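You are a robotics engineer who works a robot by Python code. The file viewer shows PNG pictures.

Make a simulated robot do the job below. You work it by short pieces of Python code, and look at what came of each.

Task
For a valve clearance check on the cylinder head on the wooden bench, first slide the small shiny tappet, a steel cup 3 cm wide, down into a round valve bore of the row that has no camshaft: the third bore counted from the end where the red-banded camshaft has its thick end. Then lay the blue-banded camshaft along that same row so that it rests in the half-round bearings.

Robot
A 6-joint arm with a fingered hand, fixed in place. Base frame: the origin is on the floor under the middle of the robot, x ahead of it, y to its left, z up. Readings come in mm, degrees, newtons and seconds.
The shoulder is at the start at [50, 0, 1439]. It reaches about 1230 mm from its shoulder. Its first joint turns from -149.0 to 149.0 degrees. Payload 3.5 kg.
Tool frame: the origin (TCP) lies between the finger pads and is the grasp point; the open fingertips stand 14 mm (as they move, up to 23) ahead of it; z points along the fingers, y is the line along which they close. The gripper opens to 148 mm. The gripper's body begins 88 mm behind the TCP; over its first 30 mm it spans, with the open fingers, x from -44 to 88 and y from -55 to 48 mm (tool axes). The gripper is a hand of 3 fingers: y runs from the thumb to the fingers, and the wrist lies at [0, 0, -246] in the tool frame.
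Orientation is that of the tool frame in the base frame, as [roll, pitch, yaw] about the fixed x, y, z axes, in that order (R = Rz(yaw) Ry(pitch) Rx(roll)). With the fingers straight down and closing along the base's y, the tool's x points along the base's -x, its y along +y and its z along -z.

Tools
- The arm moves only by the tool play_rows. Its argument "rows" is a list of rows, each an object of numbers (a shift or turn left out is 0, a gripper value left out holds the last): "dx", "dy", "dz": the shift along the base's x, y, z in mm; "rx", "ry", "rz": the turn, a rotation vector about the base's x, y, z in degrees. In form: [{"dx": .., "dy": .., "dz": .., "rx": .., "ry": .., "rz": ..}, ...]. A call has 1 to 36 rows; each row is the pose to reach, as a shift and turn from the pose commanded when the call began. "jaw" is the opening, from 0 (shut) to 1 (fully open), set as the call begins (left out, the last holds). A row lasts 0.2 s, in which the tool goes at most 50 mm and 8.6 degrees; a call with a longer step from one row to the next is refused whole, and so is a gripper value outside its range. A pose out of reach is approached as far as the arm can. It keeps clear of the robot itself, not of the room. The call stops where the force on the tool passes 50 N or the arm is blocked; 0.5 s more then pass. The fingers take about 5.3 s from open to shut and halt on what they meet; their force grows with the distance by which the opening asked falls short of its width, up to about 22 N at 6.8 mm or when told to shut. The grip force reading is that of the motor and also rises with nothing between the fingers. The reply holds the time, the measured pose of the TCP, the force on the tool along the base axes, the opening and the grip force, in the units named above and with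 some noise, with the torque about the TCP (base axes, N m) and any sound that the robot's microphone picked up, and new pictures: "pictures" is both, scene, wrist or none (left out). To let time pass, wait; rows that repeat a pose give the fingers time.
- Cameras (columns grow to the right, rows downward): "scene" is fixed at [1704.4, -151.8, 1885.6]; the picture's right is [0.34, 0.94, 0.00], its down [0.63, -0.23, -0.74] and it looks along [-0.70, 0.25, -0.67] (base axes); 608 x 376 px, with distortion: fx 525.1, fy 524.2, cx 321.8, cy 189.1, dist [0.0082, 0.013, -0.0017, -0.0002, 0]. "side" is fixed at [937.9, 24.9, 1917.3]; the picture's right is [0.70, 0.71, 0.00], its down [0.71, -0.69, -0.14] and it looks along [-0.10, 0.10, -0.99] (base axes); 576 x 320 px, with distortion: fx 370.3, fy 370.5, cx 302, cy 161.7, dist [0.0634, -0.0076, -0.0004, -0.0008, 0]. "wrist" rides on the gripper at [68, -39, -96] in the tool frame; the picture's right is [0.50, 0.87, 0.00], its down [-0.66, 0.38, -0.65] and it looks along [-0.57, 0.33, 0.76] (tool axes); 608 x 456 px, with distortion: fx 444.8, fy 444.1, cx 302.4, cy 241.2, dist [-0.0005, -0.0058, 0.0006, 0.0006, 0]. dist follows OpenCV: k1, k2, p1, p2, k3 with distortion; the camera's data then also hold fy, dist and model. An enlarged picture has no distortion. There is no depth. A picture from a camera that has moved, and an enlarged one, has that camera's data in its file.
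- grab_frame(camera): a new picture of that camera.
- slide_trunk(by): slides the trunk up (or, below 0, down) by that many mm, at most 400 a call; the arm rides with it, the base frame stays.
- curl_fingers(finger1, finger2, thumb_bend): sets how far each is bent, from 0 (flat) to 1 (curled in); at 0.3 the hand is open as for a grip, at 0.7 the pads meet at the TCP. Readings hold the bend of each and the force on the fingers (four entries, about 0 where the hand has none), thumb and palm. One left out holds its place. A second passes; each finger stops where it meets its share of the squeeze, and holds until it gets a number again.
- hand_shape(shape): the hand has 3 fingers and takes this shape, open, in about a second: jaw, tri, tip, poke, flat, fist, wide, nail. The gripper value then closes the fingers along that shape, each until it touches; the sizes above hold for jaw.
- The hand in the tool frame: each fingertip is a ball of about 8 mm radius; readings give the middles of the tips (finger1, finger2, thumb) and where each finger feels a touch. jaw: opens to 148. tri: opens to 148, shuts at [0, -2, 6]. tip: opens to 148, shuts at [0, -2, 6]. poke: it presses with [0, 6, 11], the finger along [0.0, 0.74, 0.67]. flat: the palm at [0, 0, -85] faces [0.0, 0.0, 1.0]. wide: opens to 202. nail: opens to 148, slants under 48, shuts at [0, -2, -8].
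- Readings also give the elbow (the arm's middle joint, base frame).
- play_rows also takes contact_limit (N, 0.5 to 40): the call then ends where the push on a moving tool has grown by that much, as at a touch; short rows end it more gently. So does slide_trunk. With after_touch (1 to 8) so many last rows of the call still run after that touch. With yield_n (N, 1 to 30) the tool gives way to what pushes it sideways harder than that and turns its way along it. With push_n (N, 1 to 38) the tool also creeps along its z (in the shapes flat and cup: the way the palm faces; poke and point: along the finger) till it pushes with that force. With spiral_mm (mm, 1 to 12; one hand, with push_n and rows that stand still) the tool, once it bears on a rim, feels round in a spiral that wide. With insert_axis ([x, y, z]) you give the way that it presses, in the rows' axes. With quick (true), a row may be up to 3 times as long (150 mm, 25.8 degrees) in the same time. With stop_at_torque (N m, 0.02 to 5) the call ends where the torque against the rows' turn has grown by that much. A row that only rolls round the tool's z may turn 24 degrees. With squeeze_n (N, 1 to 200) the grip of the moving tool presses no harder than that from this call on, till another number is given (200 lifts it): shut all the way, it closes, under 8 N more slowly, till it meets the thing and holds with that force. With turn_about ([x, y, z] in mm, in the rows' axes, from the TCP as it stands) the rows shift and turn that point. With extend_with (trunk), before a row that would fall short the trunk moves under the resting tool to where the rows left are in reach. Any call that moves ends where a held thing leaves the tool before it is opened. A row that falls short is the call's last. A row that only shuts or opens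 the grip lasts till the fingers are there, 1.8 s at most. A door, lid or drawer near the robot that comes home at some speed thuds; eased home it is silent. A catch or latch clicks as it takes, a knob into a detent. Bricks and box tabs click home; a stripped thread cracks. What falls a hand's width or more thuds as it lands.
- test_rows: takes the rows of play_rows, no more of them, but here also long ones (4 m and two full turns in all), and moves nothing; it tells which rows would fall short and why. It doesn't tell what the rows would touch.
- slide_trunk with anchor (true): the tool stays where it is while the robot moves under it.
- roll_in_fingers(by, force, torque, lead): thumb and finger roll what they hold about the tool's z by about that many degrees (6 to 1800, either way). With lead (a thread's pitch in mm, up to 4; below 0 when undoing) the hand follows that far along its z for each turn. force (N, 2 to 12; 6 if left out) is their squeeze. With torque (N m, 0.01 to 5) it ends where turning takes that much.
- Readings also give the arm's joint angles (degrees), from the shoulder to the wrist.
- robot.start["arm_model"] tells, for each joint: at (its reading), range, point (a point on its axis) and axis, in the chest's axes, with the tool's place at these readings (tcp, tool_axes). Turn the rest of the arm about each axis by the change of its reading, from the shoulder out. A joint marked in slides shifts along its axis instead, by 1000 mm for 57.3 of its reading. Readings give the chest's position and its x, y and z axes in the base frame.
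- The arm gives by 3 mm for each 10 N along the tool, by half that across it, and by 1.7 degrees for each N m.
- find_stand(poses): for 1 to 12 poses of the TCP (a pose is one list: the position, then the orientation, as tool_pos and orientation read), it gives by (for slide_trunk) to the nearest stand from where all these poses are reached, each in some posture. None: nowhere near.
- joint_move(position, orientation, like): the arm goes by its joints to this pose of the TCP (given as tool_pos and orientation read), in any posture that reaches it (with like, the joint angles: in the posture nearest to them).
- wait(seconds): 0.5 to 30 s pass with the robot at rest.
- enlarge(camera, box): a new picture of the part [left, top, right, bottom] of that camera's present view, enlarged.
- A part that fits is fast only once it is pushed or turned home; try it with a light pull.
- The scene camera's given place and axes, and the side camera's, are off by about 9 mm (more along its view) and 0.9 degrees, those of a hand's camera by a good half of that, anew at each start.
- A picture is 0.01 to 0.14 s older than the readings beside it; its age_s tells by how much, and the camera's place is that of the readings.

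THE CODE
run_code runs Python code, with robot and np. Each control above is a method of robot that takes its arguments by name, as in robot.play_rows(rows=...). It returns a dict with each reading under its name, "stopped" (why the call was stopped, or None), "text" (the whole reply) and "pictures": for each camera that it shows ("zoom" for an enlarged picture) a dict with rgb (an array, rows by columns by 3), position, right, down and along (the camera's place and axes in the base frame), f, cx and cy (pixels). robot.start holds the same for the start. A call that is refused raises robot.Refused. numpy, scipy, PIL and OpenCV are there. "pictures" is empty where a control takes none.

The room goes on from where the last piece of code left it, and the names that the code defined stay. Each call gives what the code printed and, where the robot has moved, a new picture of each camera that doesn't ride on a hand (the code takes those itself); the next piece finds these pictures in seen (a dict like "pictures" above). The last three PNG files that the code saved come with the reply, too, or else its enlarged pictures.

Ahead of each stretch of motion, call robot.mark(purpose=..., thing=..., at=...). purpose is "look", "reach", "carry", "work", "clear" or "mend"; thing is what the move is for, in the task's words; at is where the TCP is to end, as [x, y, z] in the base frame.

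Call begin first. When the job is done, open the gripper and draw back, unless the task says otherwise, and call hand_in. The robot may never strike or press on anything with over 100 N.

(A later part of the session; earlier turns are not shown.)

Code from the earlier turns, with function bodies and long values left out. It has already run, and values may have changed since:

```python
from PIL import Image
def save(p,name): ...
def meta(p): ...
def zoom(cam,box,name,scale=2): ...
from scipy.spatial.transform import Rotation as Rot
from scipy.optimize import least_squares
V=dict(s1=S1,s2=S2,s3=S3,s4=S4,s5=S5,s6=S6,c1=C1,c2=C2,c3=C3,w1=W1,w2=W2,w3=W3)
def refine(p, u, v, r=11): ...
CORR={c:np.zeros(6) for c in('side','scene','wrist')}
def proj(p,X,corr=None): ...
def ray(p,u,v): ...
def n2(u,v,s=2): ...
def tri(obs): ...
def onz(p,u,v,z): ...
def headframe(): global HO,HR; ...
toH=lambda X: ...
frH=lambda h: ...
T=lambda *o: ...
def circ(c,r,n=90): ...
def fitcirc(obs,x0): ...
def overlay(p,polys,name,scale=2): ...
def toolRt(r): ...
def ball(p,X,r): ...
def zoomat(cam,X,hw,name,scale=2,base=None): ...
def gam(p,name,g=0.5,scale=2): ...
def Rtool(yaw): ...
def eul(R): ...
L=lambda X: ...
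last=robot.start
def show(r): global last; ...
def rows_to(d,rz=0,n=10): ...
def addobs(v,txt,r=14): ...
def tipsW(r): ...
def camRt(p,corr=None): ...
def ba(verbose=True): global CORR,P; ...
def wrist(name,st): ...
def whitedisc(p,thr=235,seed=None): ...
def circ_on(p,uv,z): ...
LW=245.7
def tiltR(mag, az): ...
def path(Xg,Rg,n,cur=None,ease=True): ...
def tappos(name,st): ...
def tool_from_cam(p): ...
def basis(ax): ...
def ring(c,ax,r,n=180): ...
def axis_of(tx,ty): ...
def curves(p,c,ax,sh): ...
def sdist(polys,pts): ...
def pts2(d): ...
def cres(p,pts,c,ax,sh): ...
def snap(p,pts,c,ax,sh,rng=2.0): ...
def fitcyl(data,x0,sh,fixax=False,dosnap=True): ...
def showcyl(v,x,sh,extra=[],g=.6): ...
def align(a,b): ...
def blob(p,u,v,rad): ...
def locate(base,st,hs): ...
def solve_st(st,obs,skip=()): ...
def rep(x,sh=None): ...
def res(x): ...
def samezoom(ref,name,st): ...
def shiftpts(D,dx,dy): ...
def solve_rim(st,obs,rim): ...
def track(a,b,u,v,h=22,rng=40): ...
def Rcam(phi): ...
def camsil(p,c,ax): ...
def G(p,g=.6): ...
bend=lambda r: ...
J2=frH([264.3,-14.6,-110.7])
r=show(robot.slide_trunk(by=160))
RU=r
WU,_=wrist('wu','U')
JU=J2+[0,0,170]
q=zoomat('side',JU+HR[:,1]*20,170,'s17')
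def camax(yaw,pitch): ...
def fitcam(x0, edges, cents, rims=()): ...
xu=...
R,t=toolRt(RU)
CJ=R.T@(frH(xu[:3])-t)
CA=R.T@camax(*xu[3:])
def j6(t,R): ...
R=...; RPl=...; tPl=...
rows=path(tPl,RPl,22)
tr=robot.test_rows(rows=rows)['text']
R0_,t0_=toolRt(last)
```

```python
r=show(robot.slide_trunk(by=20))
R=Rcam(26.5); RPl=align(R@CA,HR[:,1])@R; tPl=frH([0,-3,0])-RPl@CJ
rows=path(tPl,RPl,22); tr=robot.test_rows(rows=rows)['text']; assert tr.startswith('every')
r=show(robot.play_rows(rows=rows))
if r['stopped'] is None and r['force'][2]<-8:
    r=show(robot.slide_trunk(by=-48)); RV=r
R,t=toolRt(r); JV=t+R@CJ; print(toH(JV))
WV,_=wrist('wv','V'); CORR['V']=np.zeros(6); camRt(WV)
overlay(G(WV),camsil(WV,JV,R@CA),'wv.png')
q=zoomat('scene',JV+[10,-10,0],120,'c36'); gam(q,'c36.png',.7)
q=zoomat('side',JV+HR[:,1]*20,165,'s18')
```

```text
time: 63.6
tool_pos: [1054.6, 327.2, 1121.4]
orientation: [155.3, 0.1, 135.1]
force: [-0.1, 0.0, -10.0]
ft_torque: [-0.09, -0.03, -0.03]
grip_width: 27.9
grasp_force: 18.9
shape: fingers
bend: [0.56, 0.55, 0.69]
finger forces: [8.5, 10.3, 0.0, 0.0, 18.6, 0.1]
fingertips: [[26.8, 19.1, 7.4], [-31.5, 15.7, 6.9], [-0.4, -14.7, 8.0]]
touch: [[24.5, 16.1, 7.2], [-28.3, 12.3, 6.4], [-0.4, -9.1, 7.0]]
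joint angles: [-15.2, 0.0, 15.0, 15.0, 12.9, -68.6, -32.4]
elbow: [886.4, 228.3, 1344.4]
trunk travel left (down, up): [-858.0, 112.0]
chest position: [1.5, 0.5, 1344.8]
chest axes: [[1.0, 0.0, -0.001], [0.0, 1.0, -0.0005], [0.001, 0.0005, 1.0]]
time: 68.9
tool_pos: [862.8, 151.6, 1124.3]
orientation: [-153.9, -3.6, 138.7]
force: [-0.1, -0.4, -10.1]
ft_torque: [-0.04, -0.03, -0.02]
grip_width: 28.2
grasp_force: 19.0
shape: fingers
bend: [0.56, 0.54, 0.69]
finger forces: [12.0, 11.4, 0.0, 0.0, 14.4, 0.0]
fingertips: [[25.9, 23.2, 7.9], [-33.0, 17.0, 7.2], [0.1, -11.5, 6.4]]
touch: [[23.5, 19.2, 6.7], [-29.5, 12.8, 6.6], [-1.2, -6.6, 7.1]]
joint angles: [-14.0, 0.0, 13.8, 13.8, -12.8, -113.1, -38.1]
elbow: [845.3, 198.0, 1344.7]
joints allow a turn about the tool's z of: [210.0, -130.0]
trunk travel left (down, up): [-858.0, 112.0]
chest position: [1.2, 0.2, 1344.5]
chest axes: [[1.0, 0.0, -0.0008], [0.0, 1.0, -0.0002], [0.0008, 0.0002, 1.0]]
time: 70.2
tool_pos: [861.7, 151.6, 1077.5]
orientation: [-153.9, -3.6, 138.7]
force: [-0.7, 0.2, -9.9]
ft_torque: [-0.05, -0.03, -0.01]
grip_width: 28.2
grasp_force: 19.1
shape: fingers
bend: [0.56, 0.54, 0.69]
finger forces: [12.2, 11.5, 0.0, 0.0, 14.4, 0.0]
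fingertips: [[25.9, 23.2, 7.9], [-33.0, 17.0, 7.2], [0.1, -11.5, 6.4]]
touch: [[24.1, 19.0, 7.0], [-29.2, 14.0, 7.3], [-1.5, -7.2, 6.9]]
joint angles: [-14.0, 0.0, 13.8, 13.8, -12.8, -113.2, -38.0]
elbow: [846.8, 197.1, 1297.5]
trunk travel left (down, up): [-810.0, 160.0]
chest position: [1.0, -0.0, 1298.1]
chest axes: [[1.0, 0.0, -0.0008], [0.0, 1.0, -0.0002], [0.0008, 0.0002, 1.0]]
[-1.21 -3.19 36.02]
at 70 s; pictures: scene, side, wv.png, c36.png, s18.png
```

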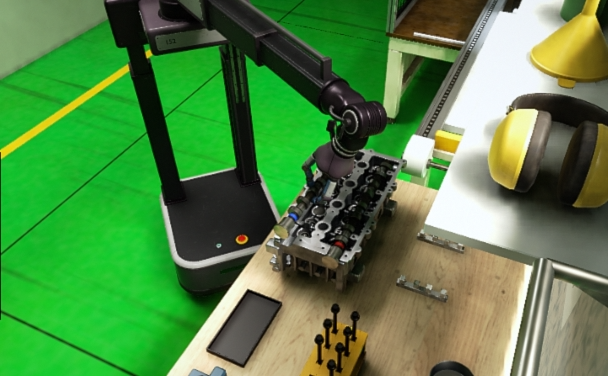

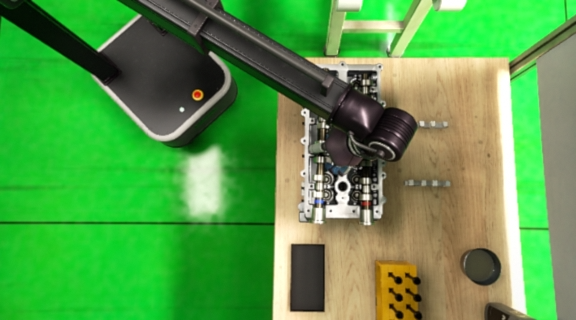

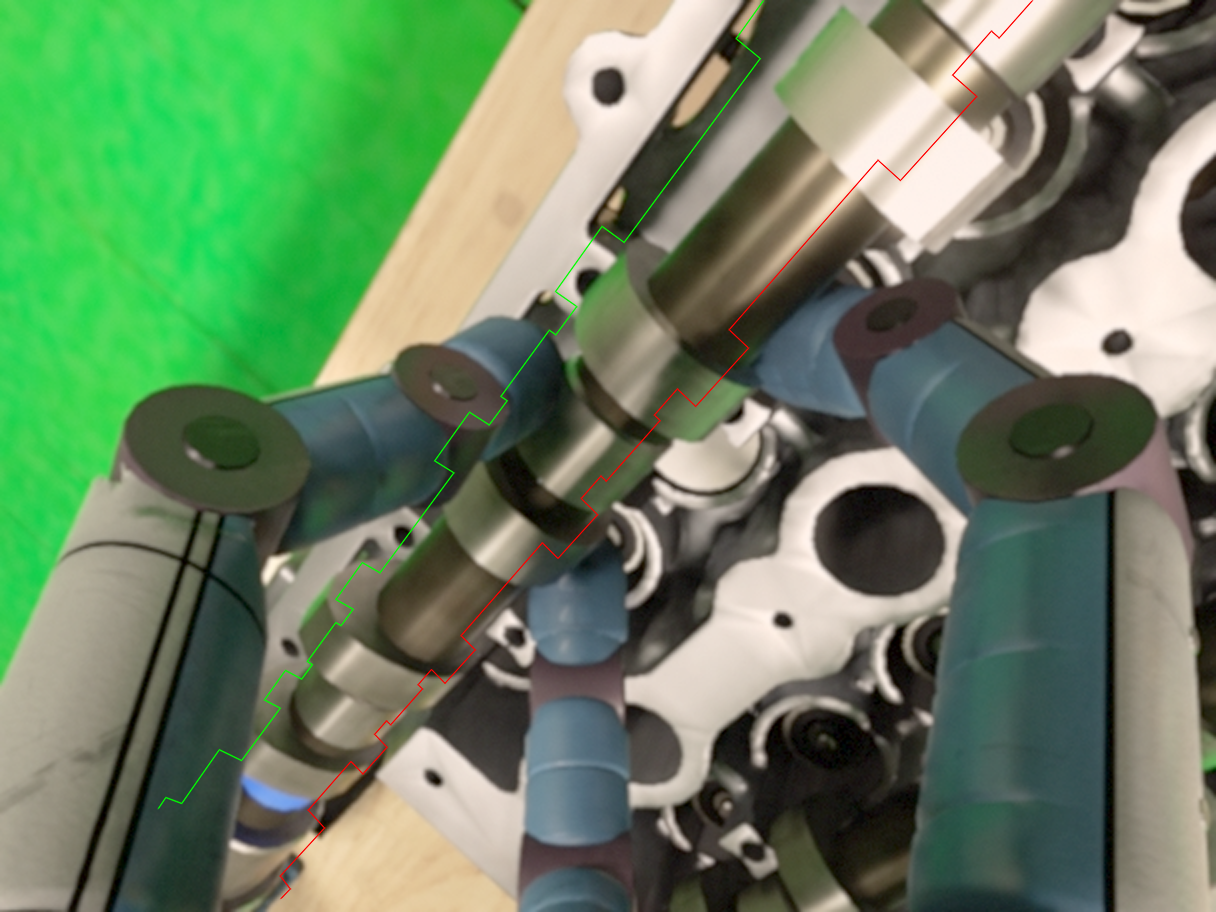

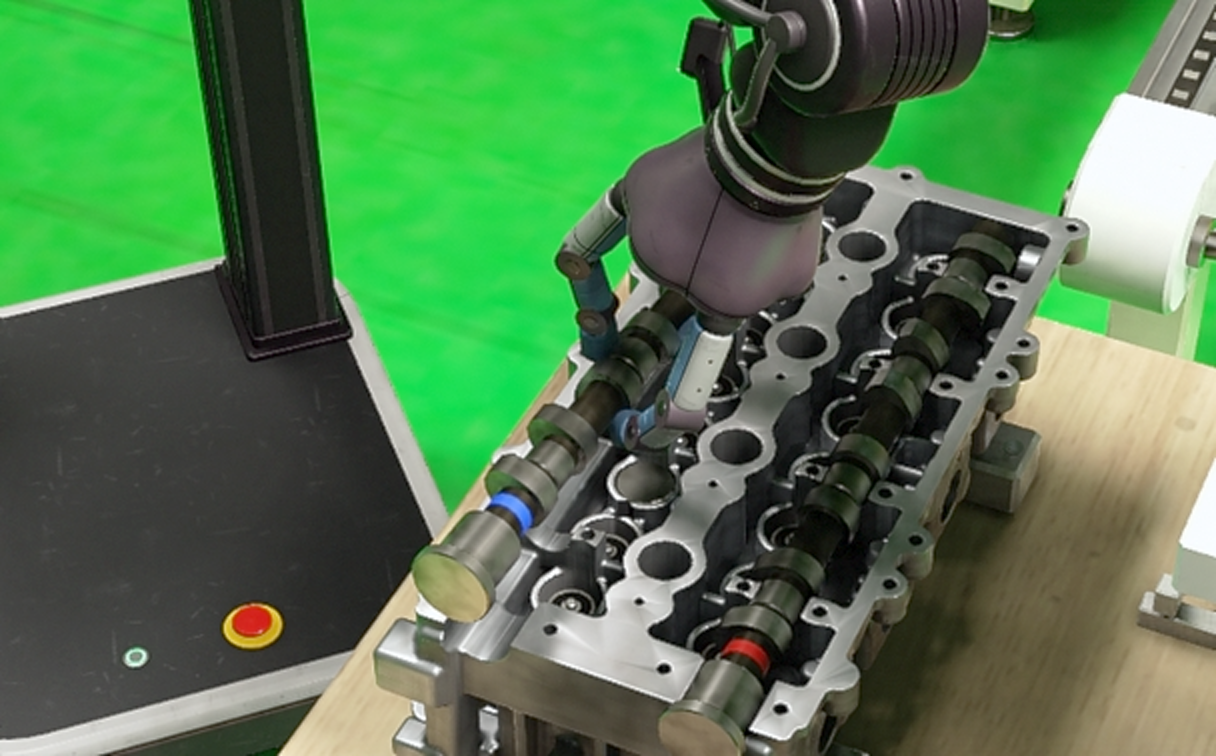

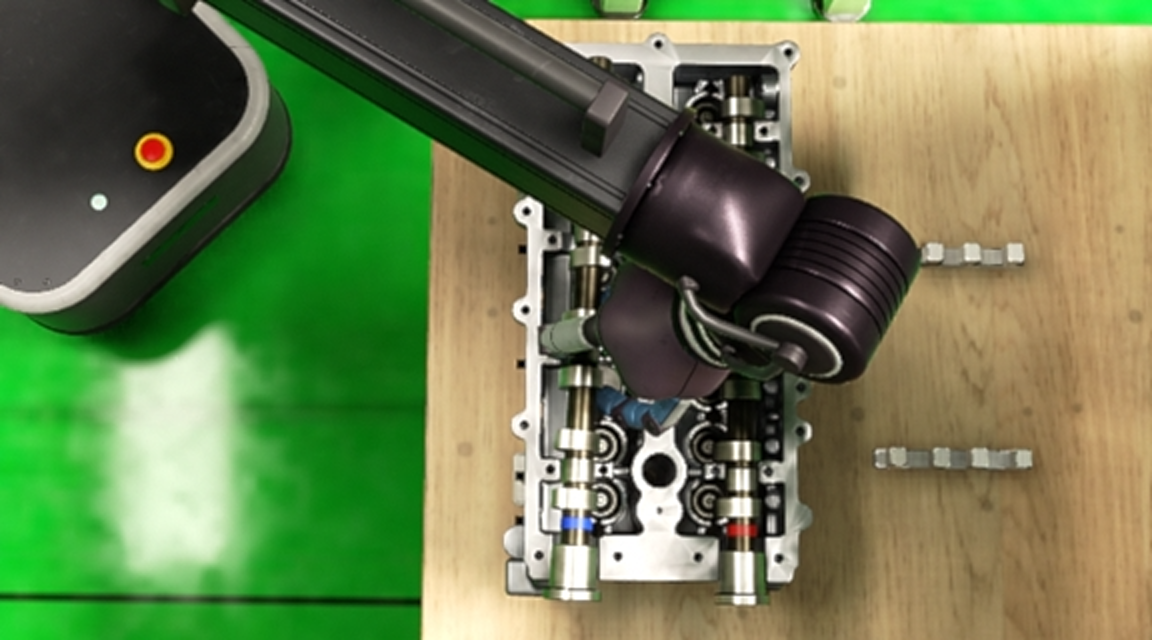

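```python
q=zoomat('side',frH([0,-100,35]),68,'s19')
q=zoomat('side',frH([5,115,35]),80,'s20')
q=zoomat('scene',frH([0,-80,35]),70,'c37'); gam(q,'c37.png',.7)
```

```text
at 70 s; pictures: s19.png, s20.png, c37.png
```

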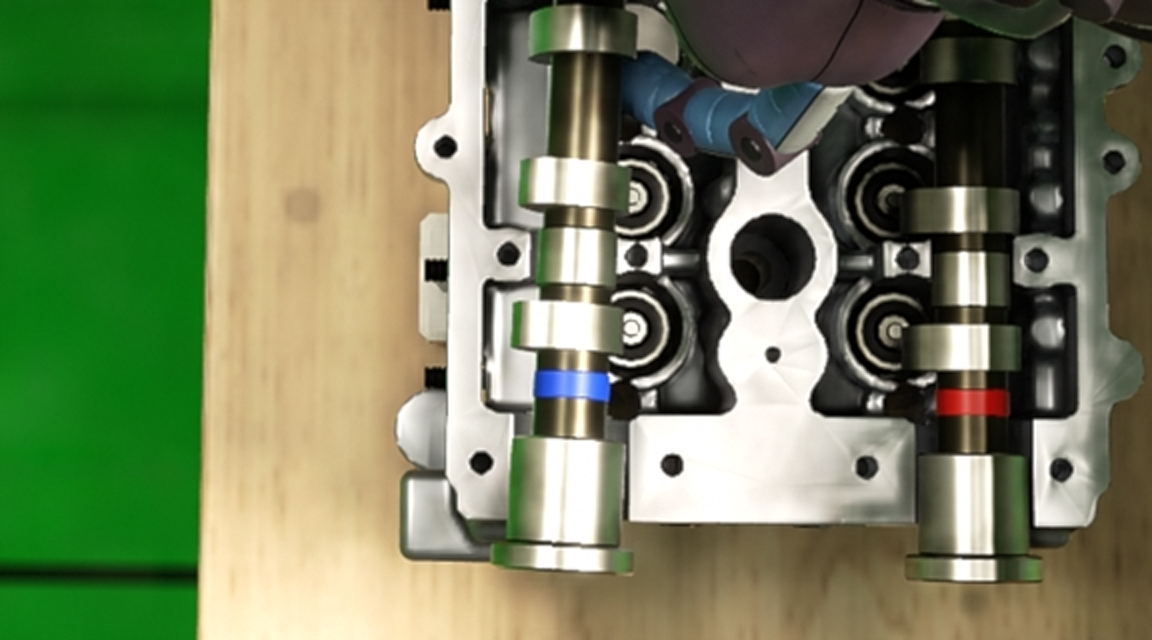

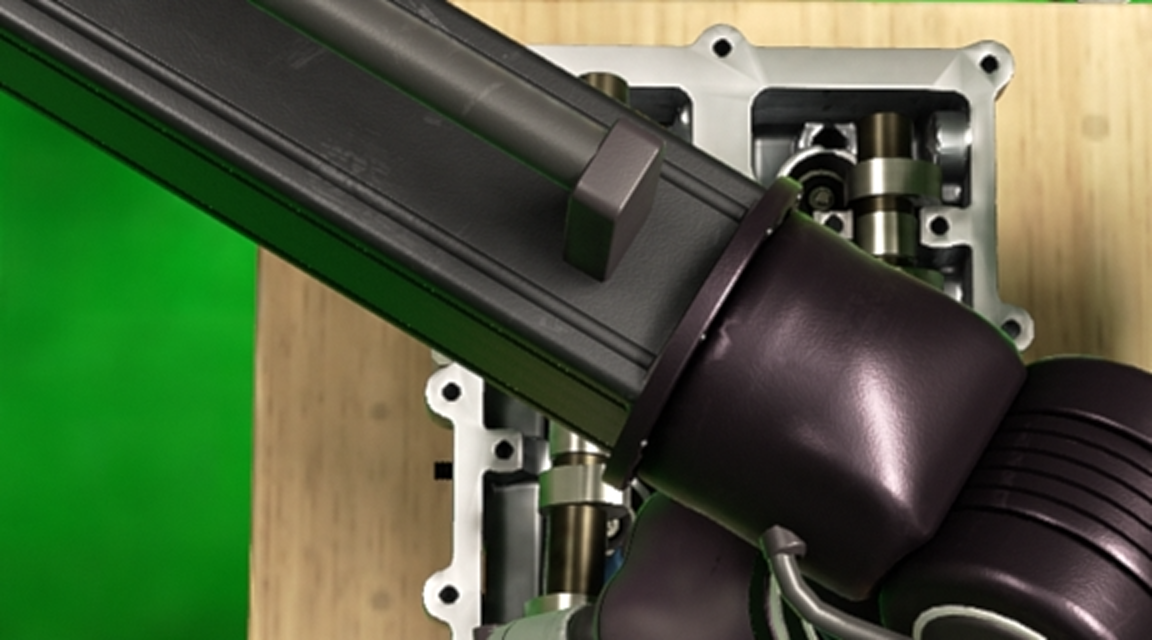

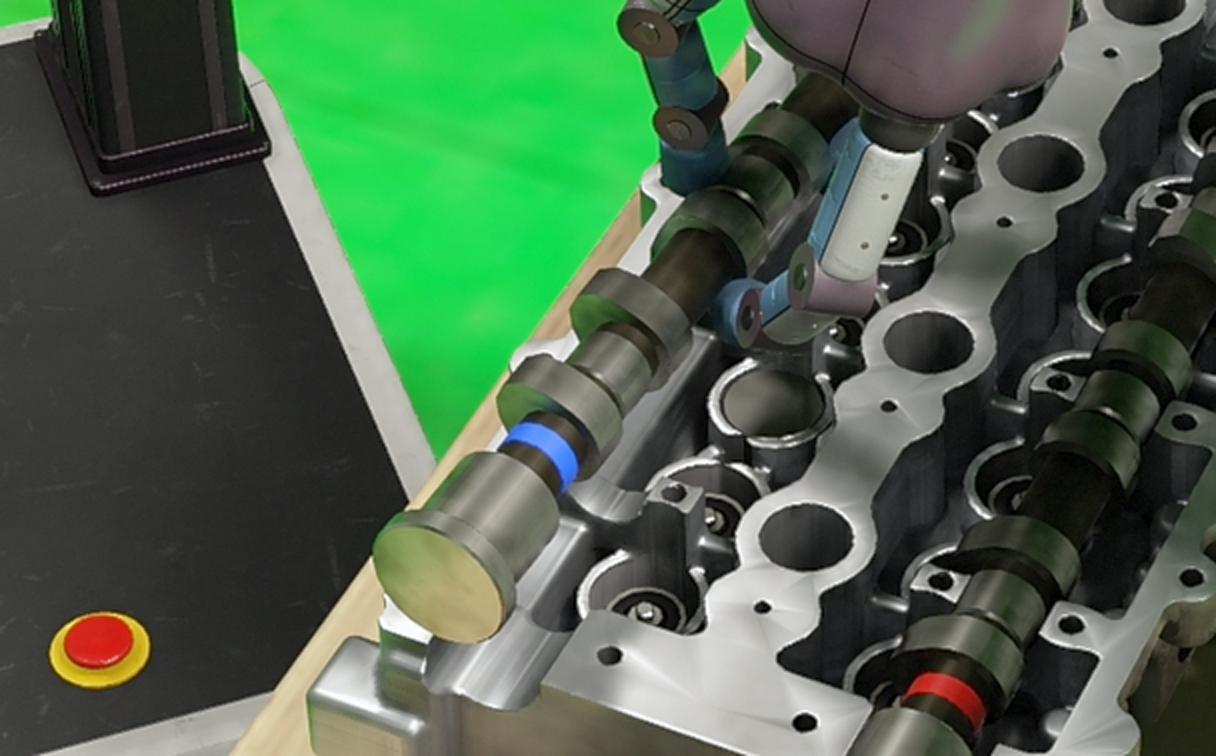

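```python
solve_st('V',[(n,WV,*n2(u,v),0) for n,u,v in [('L2',608,85),('H3',1116,342),('H2',783,620),('BI0',433,777),('BL0',291,646),('RI1',751,851),('BI1',514,636)]])
xv=fitcam([2,-3,35,2,0],[('s19',551,100,9.7),('s19',620,103,9.7),('s19',535,416,9.7),('s19',605,420,9.7),('s19',509,490,15.3),('s19',622,495,15.3),('s19',490,556,19.3),('s19',633,562,19.3),('s20',547,550,9.7),('s20',605,553,9.7),('s20',628,90,9.7),
('c37',660,253,9.7),('c37',710,305,9.7),('c37',450,478,15.3),('c37',538,553,15.3),('c37',797,86,9.7),
('wv',770,140,9.7),('wv',680,242,9.7),('wv',865,245,9.7),('wv',410,560,9.7),('wv',485,610,9.7)],[('c37',437,585,-163.4),('s19',561,572,-163.4),('s20',600,75,203.5)])
overlay(G(WV),camsil(WV,frH(xv[:3]),camax(*xv[3:])),'wv.png')
overlay(G(V['c37']),camsil(V['c37'],frH(xv[:3]),camax(*xv[3:])),'c37.png')
for nm,(v,u,w_) in dict(bigL=('s1',293,455),bigR=('s1',413,456),b1L=('s1',310,233),b1R=('s1',398,234),b4L=('s3',315,298),b4R=('s3',402,298),endwall=('s3',400,130)).items(): print(nm,toH(onz(V[v],*n2(u,w_),HO[2])))
print(toH(tipsW(RV))-xv[:3])
```

```text
V [ 1.82 -0.52 -1.23  0.07 -0.09 -0.2 ] sd [0.27 0.28 0.14 0.08 0.08 0.04] {'L2': [-0.01, 0.04], 'H3': [0.04, -0.01], 'H2': [-0.21, 0.01], 'BI0': [0.06, 0.02], 'BL0': [-0.18, -0.01], 'RI1': [0.0, -0.0], 'BI1': [0.17, -0.05]}
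J2 b,a,z yaw pitch [ 3.41 -2.81 33.97  2.56 -1.71] sd [0.08 0.21 0.31 0.04 0.12] res [-0.54 -0.19 -0.6  -0.15 -0.32 -0.31 -0.21 -0.59 -0.14 -0.51 -0.23 -0.32 -0.23 -0.9  -0.99 -0.43 -0.3  -0.23  0.06 -0.48 -0.65  0.01  0.26  0.05
 -0.47 -0.26 -0.02  0.29  0.35  0.04]
bigL [ -15.74 -138.99    0.  ]
bigR [  16.   -138.87    0.  ]
b1L [-11.7  -80.19   0.  ]
b1R [ 11.78 -80.18   0.  ]
b4L [-11.95 159.4    0.  ]
b4R [ 11.99 159.63   0.  ]
endwall [ 11.24 207.87   0.  ]
[[ 14.71  28.7   -6.22]
 [ 13.33 -30.51  -6.57]
 [-13.97  -0.03   8.74]]
at 70 s; pictures: wv.png, c37.png
```

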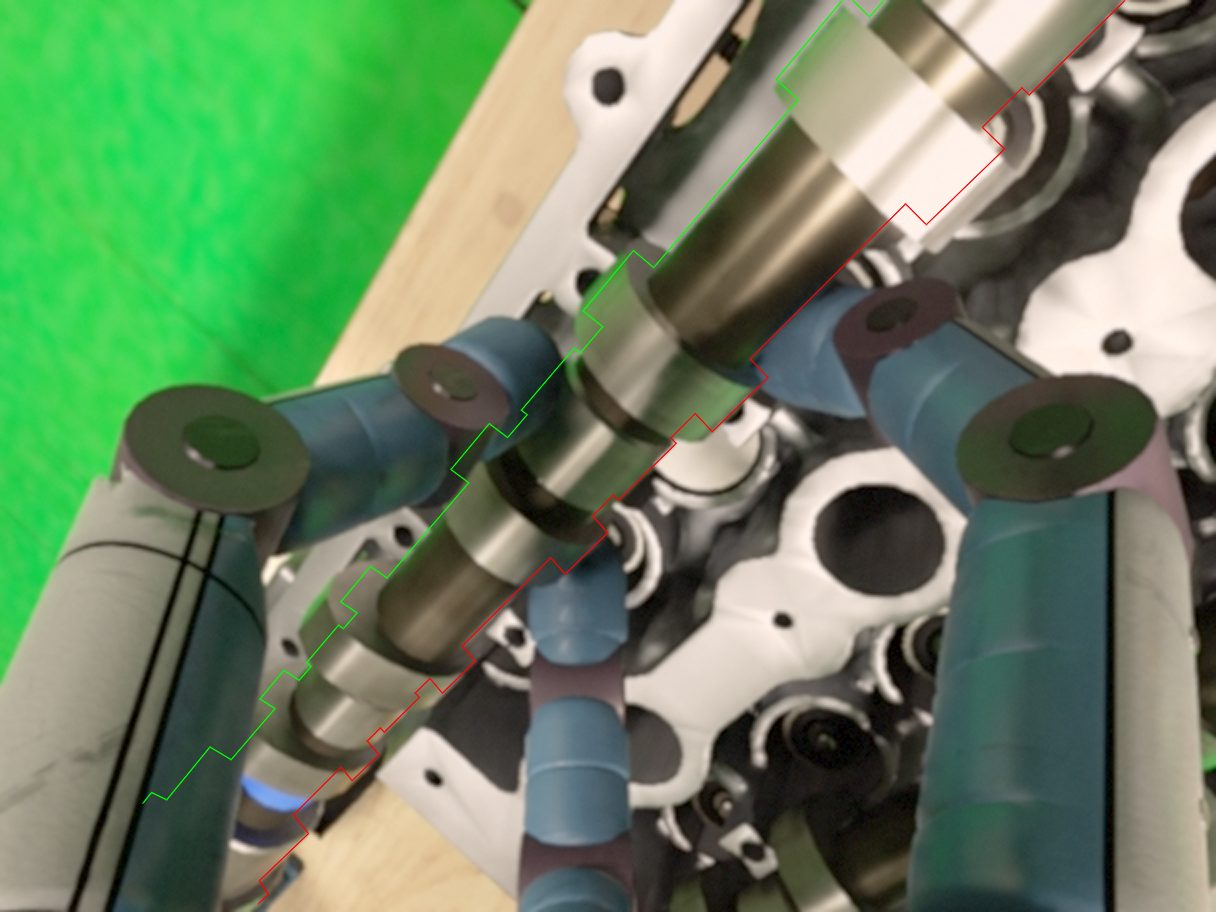

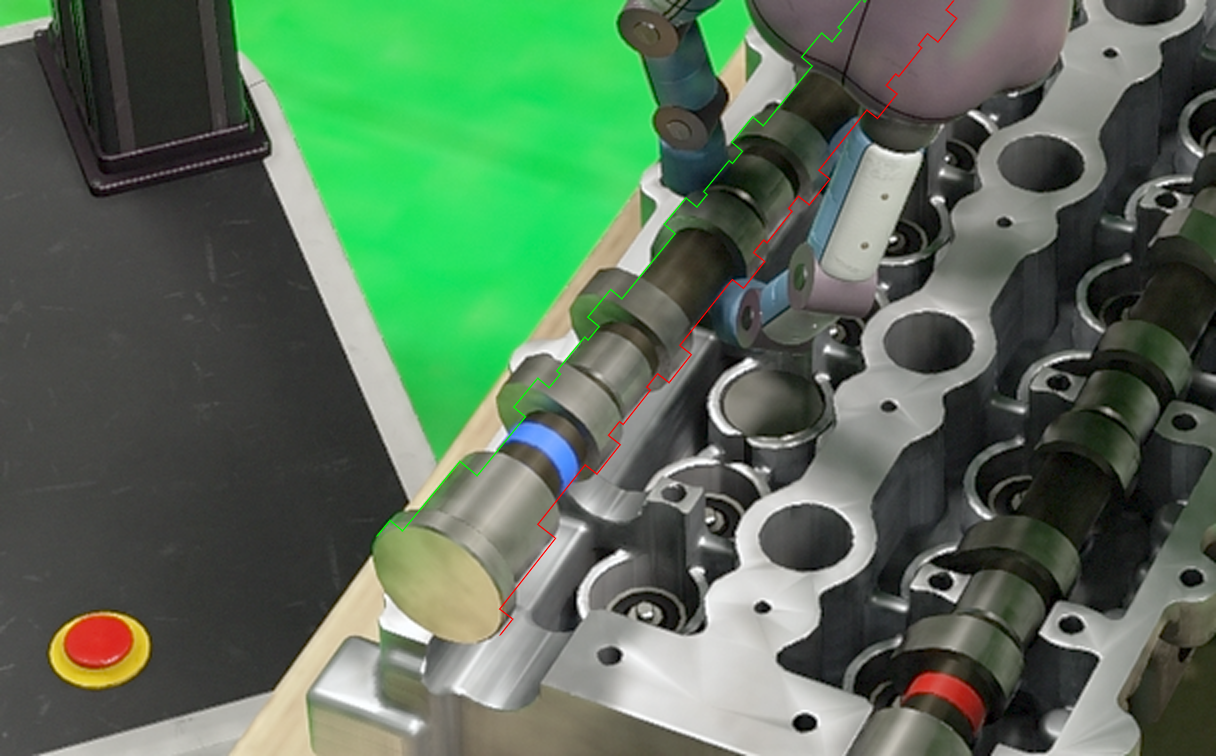

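```python
def correct(x,goal=(0.05,-3.5),n=5,roll=0):
    R,t=toolRt(last); cj=R.T@(frH(x[:3])-t); Rn=Rot.from_rotvec(HR[:,1]*np.radians(roll)).as_matrix()@align(camax(*x[3:]),HR[:,1])@R; tn=frH([*goal,0])-Rn@cj
    rows=path(tn,Rn,n); tr=robot.test_rows(rows=rows)['text']; print(j6(tn,Rn),rows[-1]); assert tr.startswith('every'); return rows
rows=correct(xv,n=6)
r=show(robot.play_rows(rows=rows))
r=show(robot.slide_trunk(by=float(14-xv[2]-rows[-1]['dz']),contact_limit=5)); RW=r
WW,_=wrist('ww','W'); CORR['W']=CORR['V'].copy(); camRt(WW); gam(WW,'ww.png',.6)
q=zoomat('scene',frH([0,-80,15]),70,'c38'); overlay(G(q,.7),camsil(q,frH([0,-3.5,14]),HR[:,1]),'c38.png')
qa=zoomat('side',frH([0,-100,15]),68,'s21'); overlay(qa,camsil(qa,frH([0,-3.5,14]),HR[:,1]),'s21.png'); A_=np.array(Image.open('s21.png'))
qb=zoomat('side',frH([5,115,15]),80,'s21'); overlay(qb,camsil(qb,frH([0,-3.5,14]),HR[:,1]),'s21.png'); B_=np.array(Image.open('s21.png')); V['s21']=qa; V['s22']=qb
Image.fromarray(np.vstack([B_,A_])).save('s21.png')
```

```text
-113.44495136326012 {'dx': -1.6780363736947947, 'dy': -3.1078142918787535, 'dz': 0.22646093210447946, 'rx': 1.209975219254017, 'ry': 1.207575565965521, 'rz': 2.563770940268584}
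time: 72.1
tool_pos: [859.7, 148.8, 1077.4]
orientation: [-153.9, -5.2, 141.3]
force: [-0.1, 0.2, -10.1]
ft_torque: [-0.08, -0.03, 0.02]
grip_width: 28.2
grasp_force: 19.1
shape: fingers
bend: [0.56, 0.54, 0.69]
finger forces: [12.0, 11.5, 0.0, 0.0, 14.3, 0.1]
fingertips: [[25.9, 23.2, 7.9], [-33.0, 17.0, 7.2], [0.1, -11.5, 6.4]]
touch: [[23.9, 18.8, 7.2], [-28.7, 13.2, 6.3], [-1.5, -6.2, 6.0]]
joint angles: [-13.8, 0.0, 13.7, 13.7, -12.8, -113.5, -41.3]
elbow: [845.9, 199.1, 1299.8]
joints allow a turn about the tool's z of: [210.0, -130.0]
trunk travel left (down, up): [-810.0, 160.0]
chest position: [1.0, -0.0, 1298.0]
chest axes: [[1.0, 0.0, -0.0008], [0.0, 1.0, -0.0002], [0.0008, 0.0002, 1.0]]
time: 73.9
tool_pos: [859.1, 149.0, 1057.1]
orientation: [-153.8, -5.2, 141.3]
force: [0.4, 0.5, -10.5]
ft_torque: [-0.05, -0.03, 0.03]
grip_width: 28.2
grasp_force: 19.2
shape: fingers
bend: [0.56, 0.54, 0.69]
finger forces: [12.2, 11.5, 0.1, 0.0, 14.3, 0.1]
fingertips: [[25.9, 23.2, 7.9], [-33.0, 17.0, 7.2], [0.1, -11.5, 6.4]]
touch: [[23.8, 19.6, 6.8], [-28.6, 13.3, 6.7], [-1.4, -7.3, 6.8]]
joint angles: [-13.8, 0.0, 13.7, 13.7, -12.8, -113.5, -41.3]
elbow: [845.2, 196.2, 1277.4]
trunk travel left (down, up): [-790.0, 180.0]
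chest position: [1.1, -0.1, 1277.5]
chest axes: [[1.0, 0.0, -0.0008], [0.0, 1.0, -0.0003], [0.0008, 0.0003, 1.0]]
at 74 s; pictures: scene, side, ww.png, c38.png, s21.png
```

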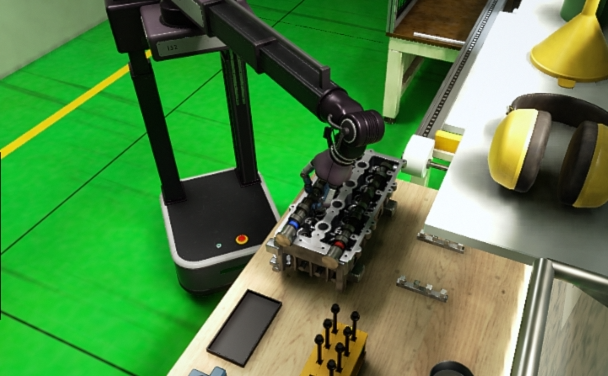

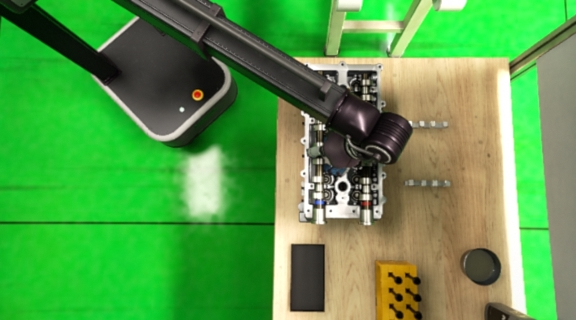

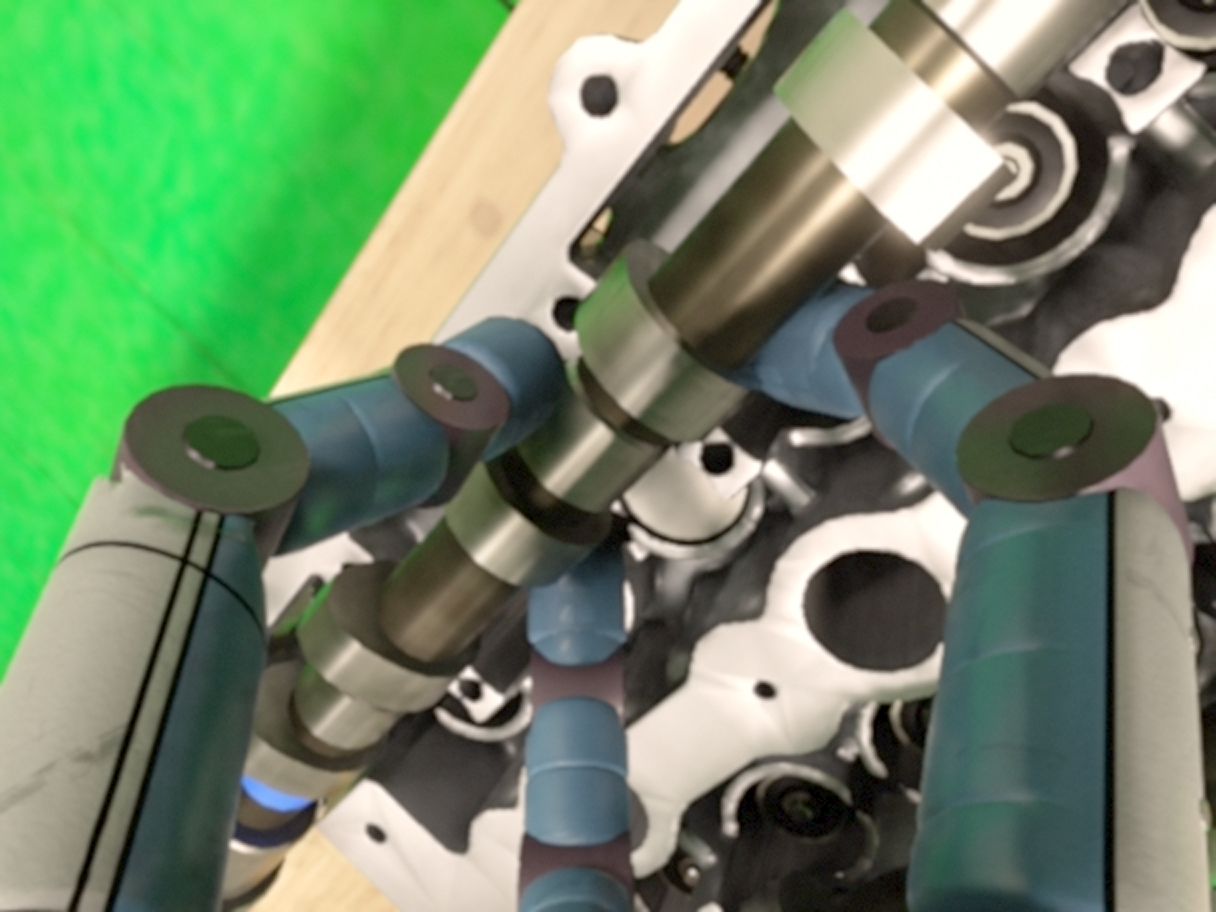

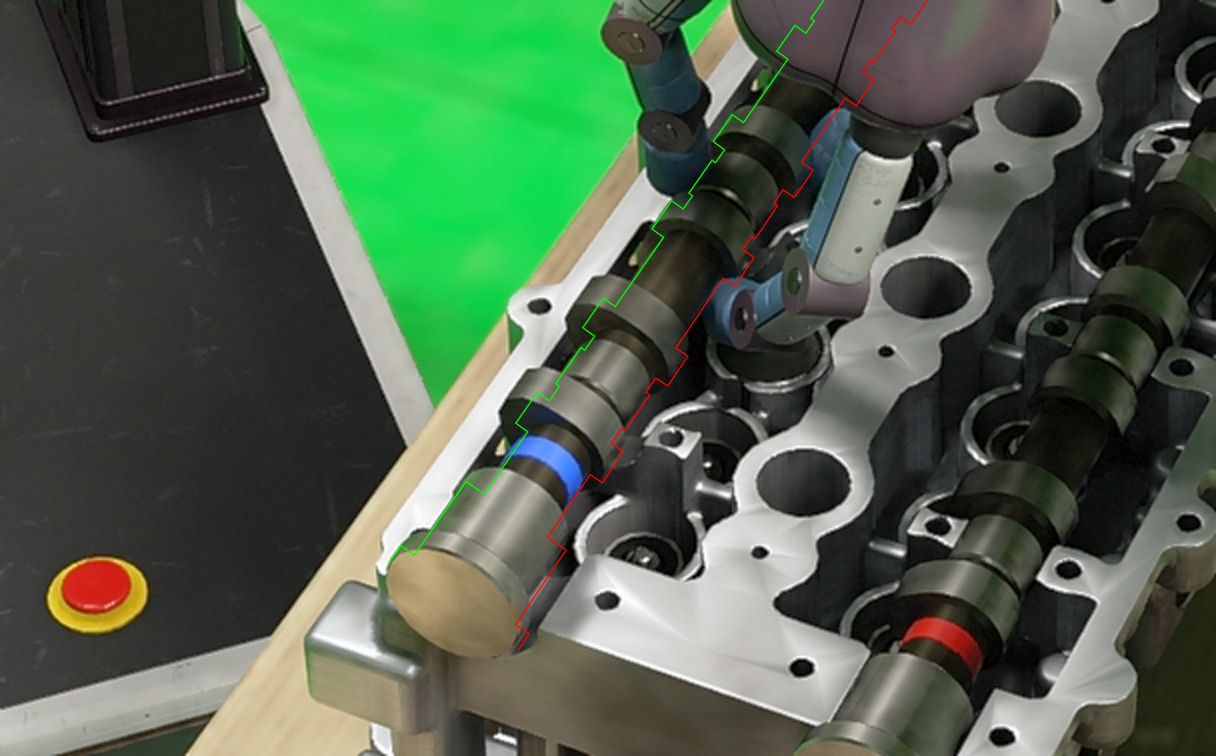

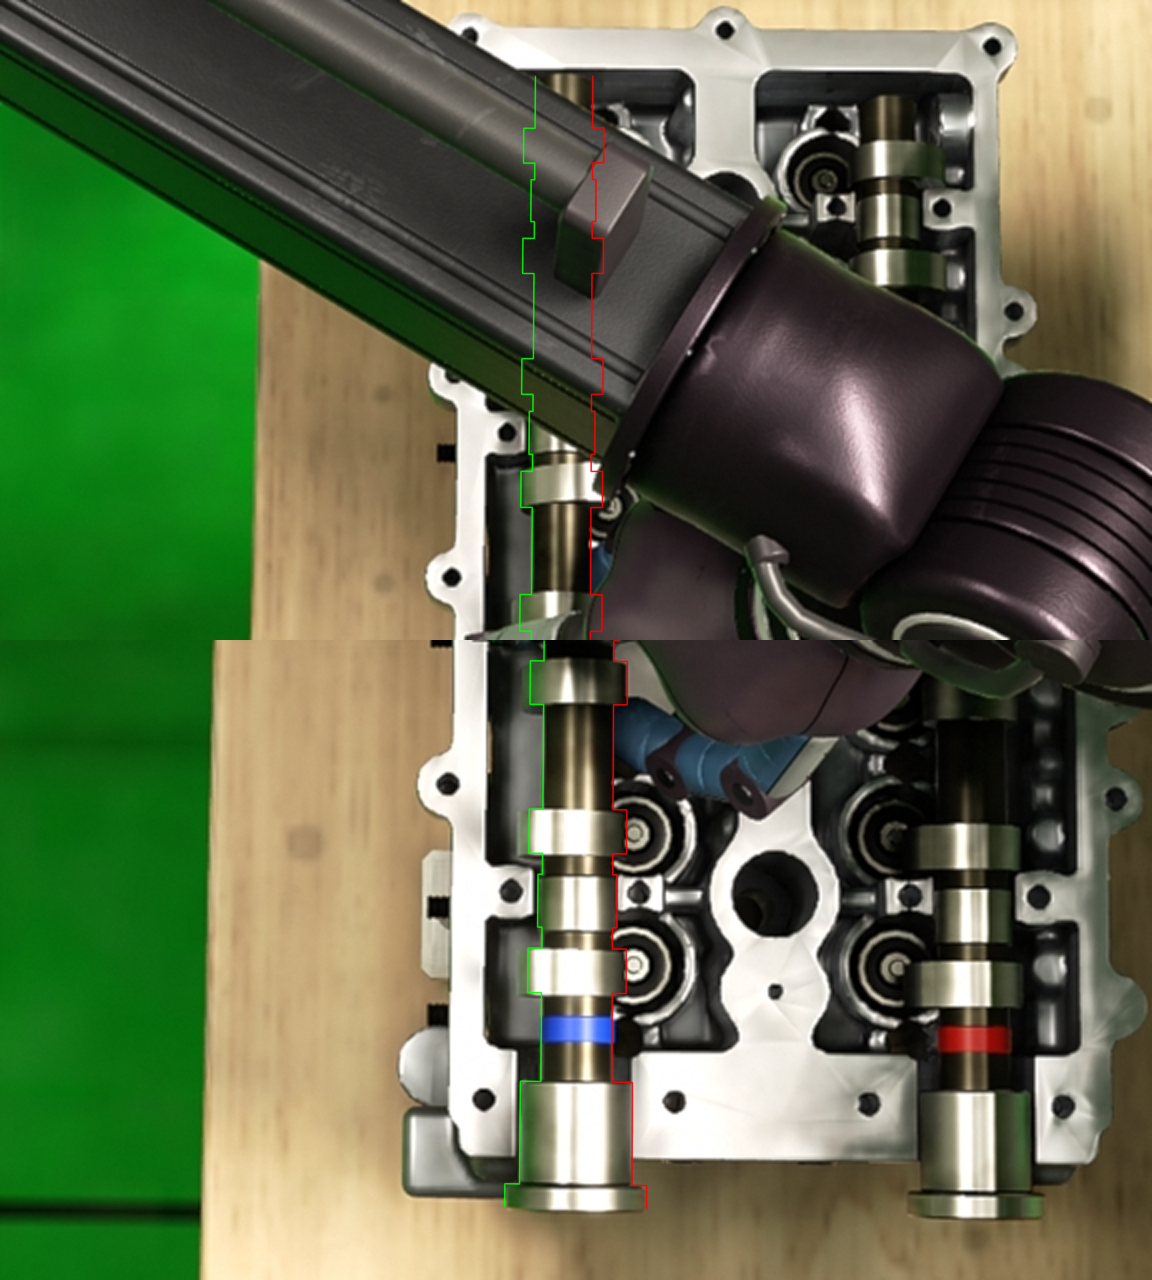

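```python
r=show(robot.slide_trunk(by=-18,contact_limit=9)); RX=r
def check(z=0,a=-3.5,tag='x'):
    c=frH([0,a,z])
    Wx,_=wrist('w'+tag,tag.upper()); CORR[tag.upper()]=CORR['V'].copy(); camRt(Wx); gam(Wx,'w'+tag+'.png',.6)
    q=zoomat('scene',frH([30,-90,5]),70,'c'+tag); overlay(G(q,.7),camsil(q,c,HR[:,1])+[ring(c-163.4*HR[:,1],HR[:,1],18.6),ring(frH([111.5,-168.3,0]),HR[:,1],18.6)],'c'+tag+'.png')
    qa=zoomat('side',frH([0,-100,15]),68,'s'+tag); overlay(qa,camsil(qa,c,HR[:,1]),'s'+tag+'.png'); A_=np.array(Image.open('s'+tag+'.png'))
    qb=zoomat('side',frH([5,115,15]),80,'s'+tag); overlay(qb,camsil(qb,c,HR[:,1]),'s'+tag+'.png'); B_=np.array(Image.open('s'+tag+'.png')); V['s'+tag+'a']=qa; V['s'+tag+'b']=qb
    Image.fromarray(np.vstack([B_,A_])).save('s'+tag+'.png')
check()
R,t=toolRt(r); print(toH(tipsW(r)))
```

```text
time: 75.5
tool_pos: [861.0, 149.0, 1047.5]
orientation: [-153.8, -5.4, 141.1]
force: [0.6, -0.2, -10.6]
ft_torque: [-0.11, -0.02, 0.03]
grip_width: 27.8
grasp_force: 19.8
shape: fingers
bend: [0.56, 0.54, 0.68]
finger forces: [13.0, 11.7, 0.0, 0.0, 14.9, 0.1]
fingertips: [[25.8, 23.2, 7.2], [-33.0, 17.0, 7.2], [-0.1, -10.8, 6.2]]
touch: [[24.3, 19.0, 7.3], [-29.3, 14.5, 6.5], [-1.2, -6.0, 5.3]]
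joint angles: [-13.8, 0.0, 13.8, 13.8, -12.8, -113.6, -41.4]
elbow: [847.1, 195.4, 1269.8]
trunk travel left (down, up): [-781.0, 189.0]
chest position: [1.8, 0.3, 1268.6]
chest axes: [[1.0, -0.0001, -0.0014], [0.0001, 1.0, -0.0003], [0.0014, 0.0003, 1.0]]
stopped: the force on the tool changed by as much as was asked; the commanded pose is now the measured one
[[ 14.84  25.52  -0.8 ]
 [ 15.62 -33.53  -3.61]
 [-12.12  -4.82  12.6 ]]
at 76 s; pictures: scene, side, wx.png, cx.png, sx.png
```

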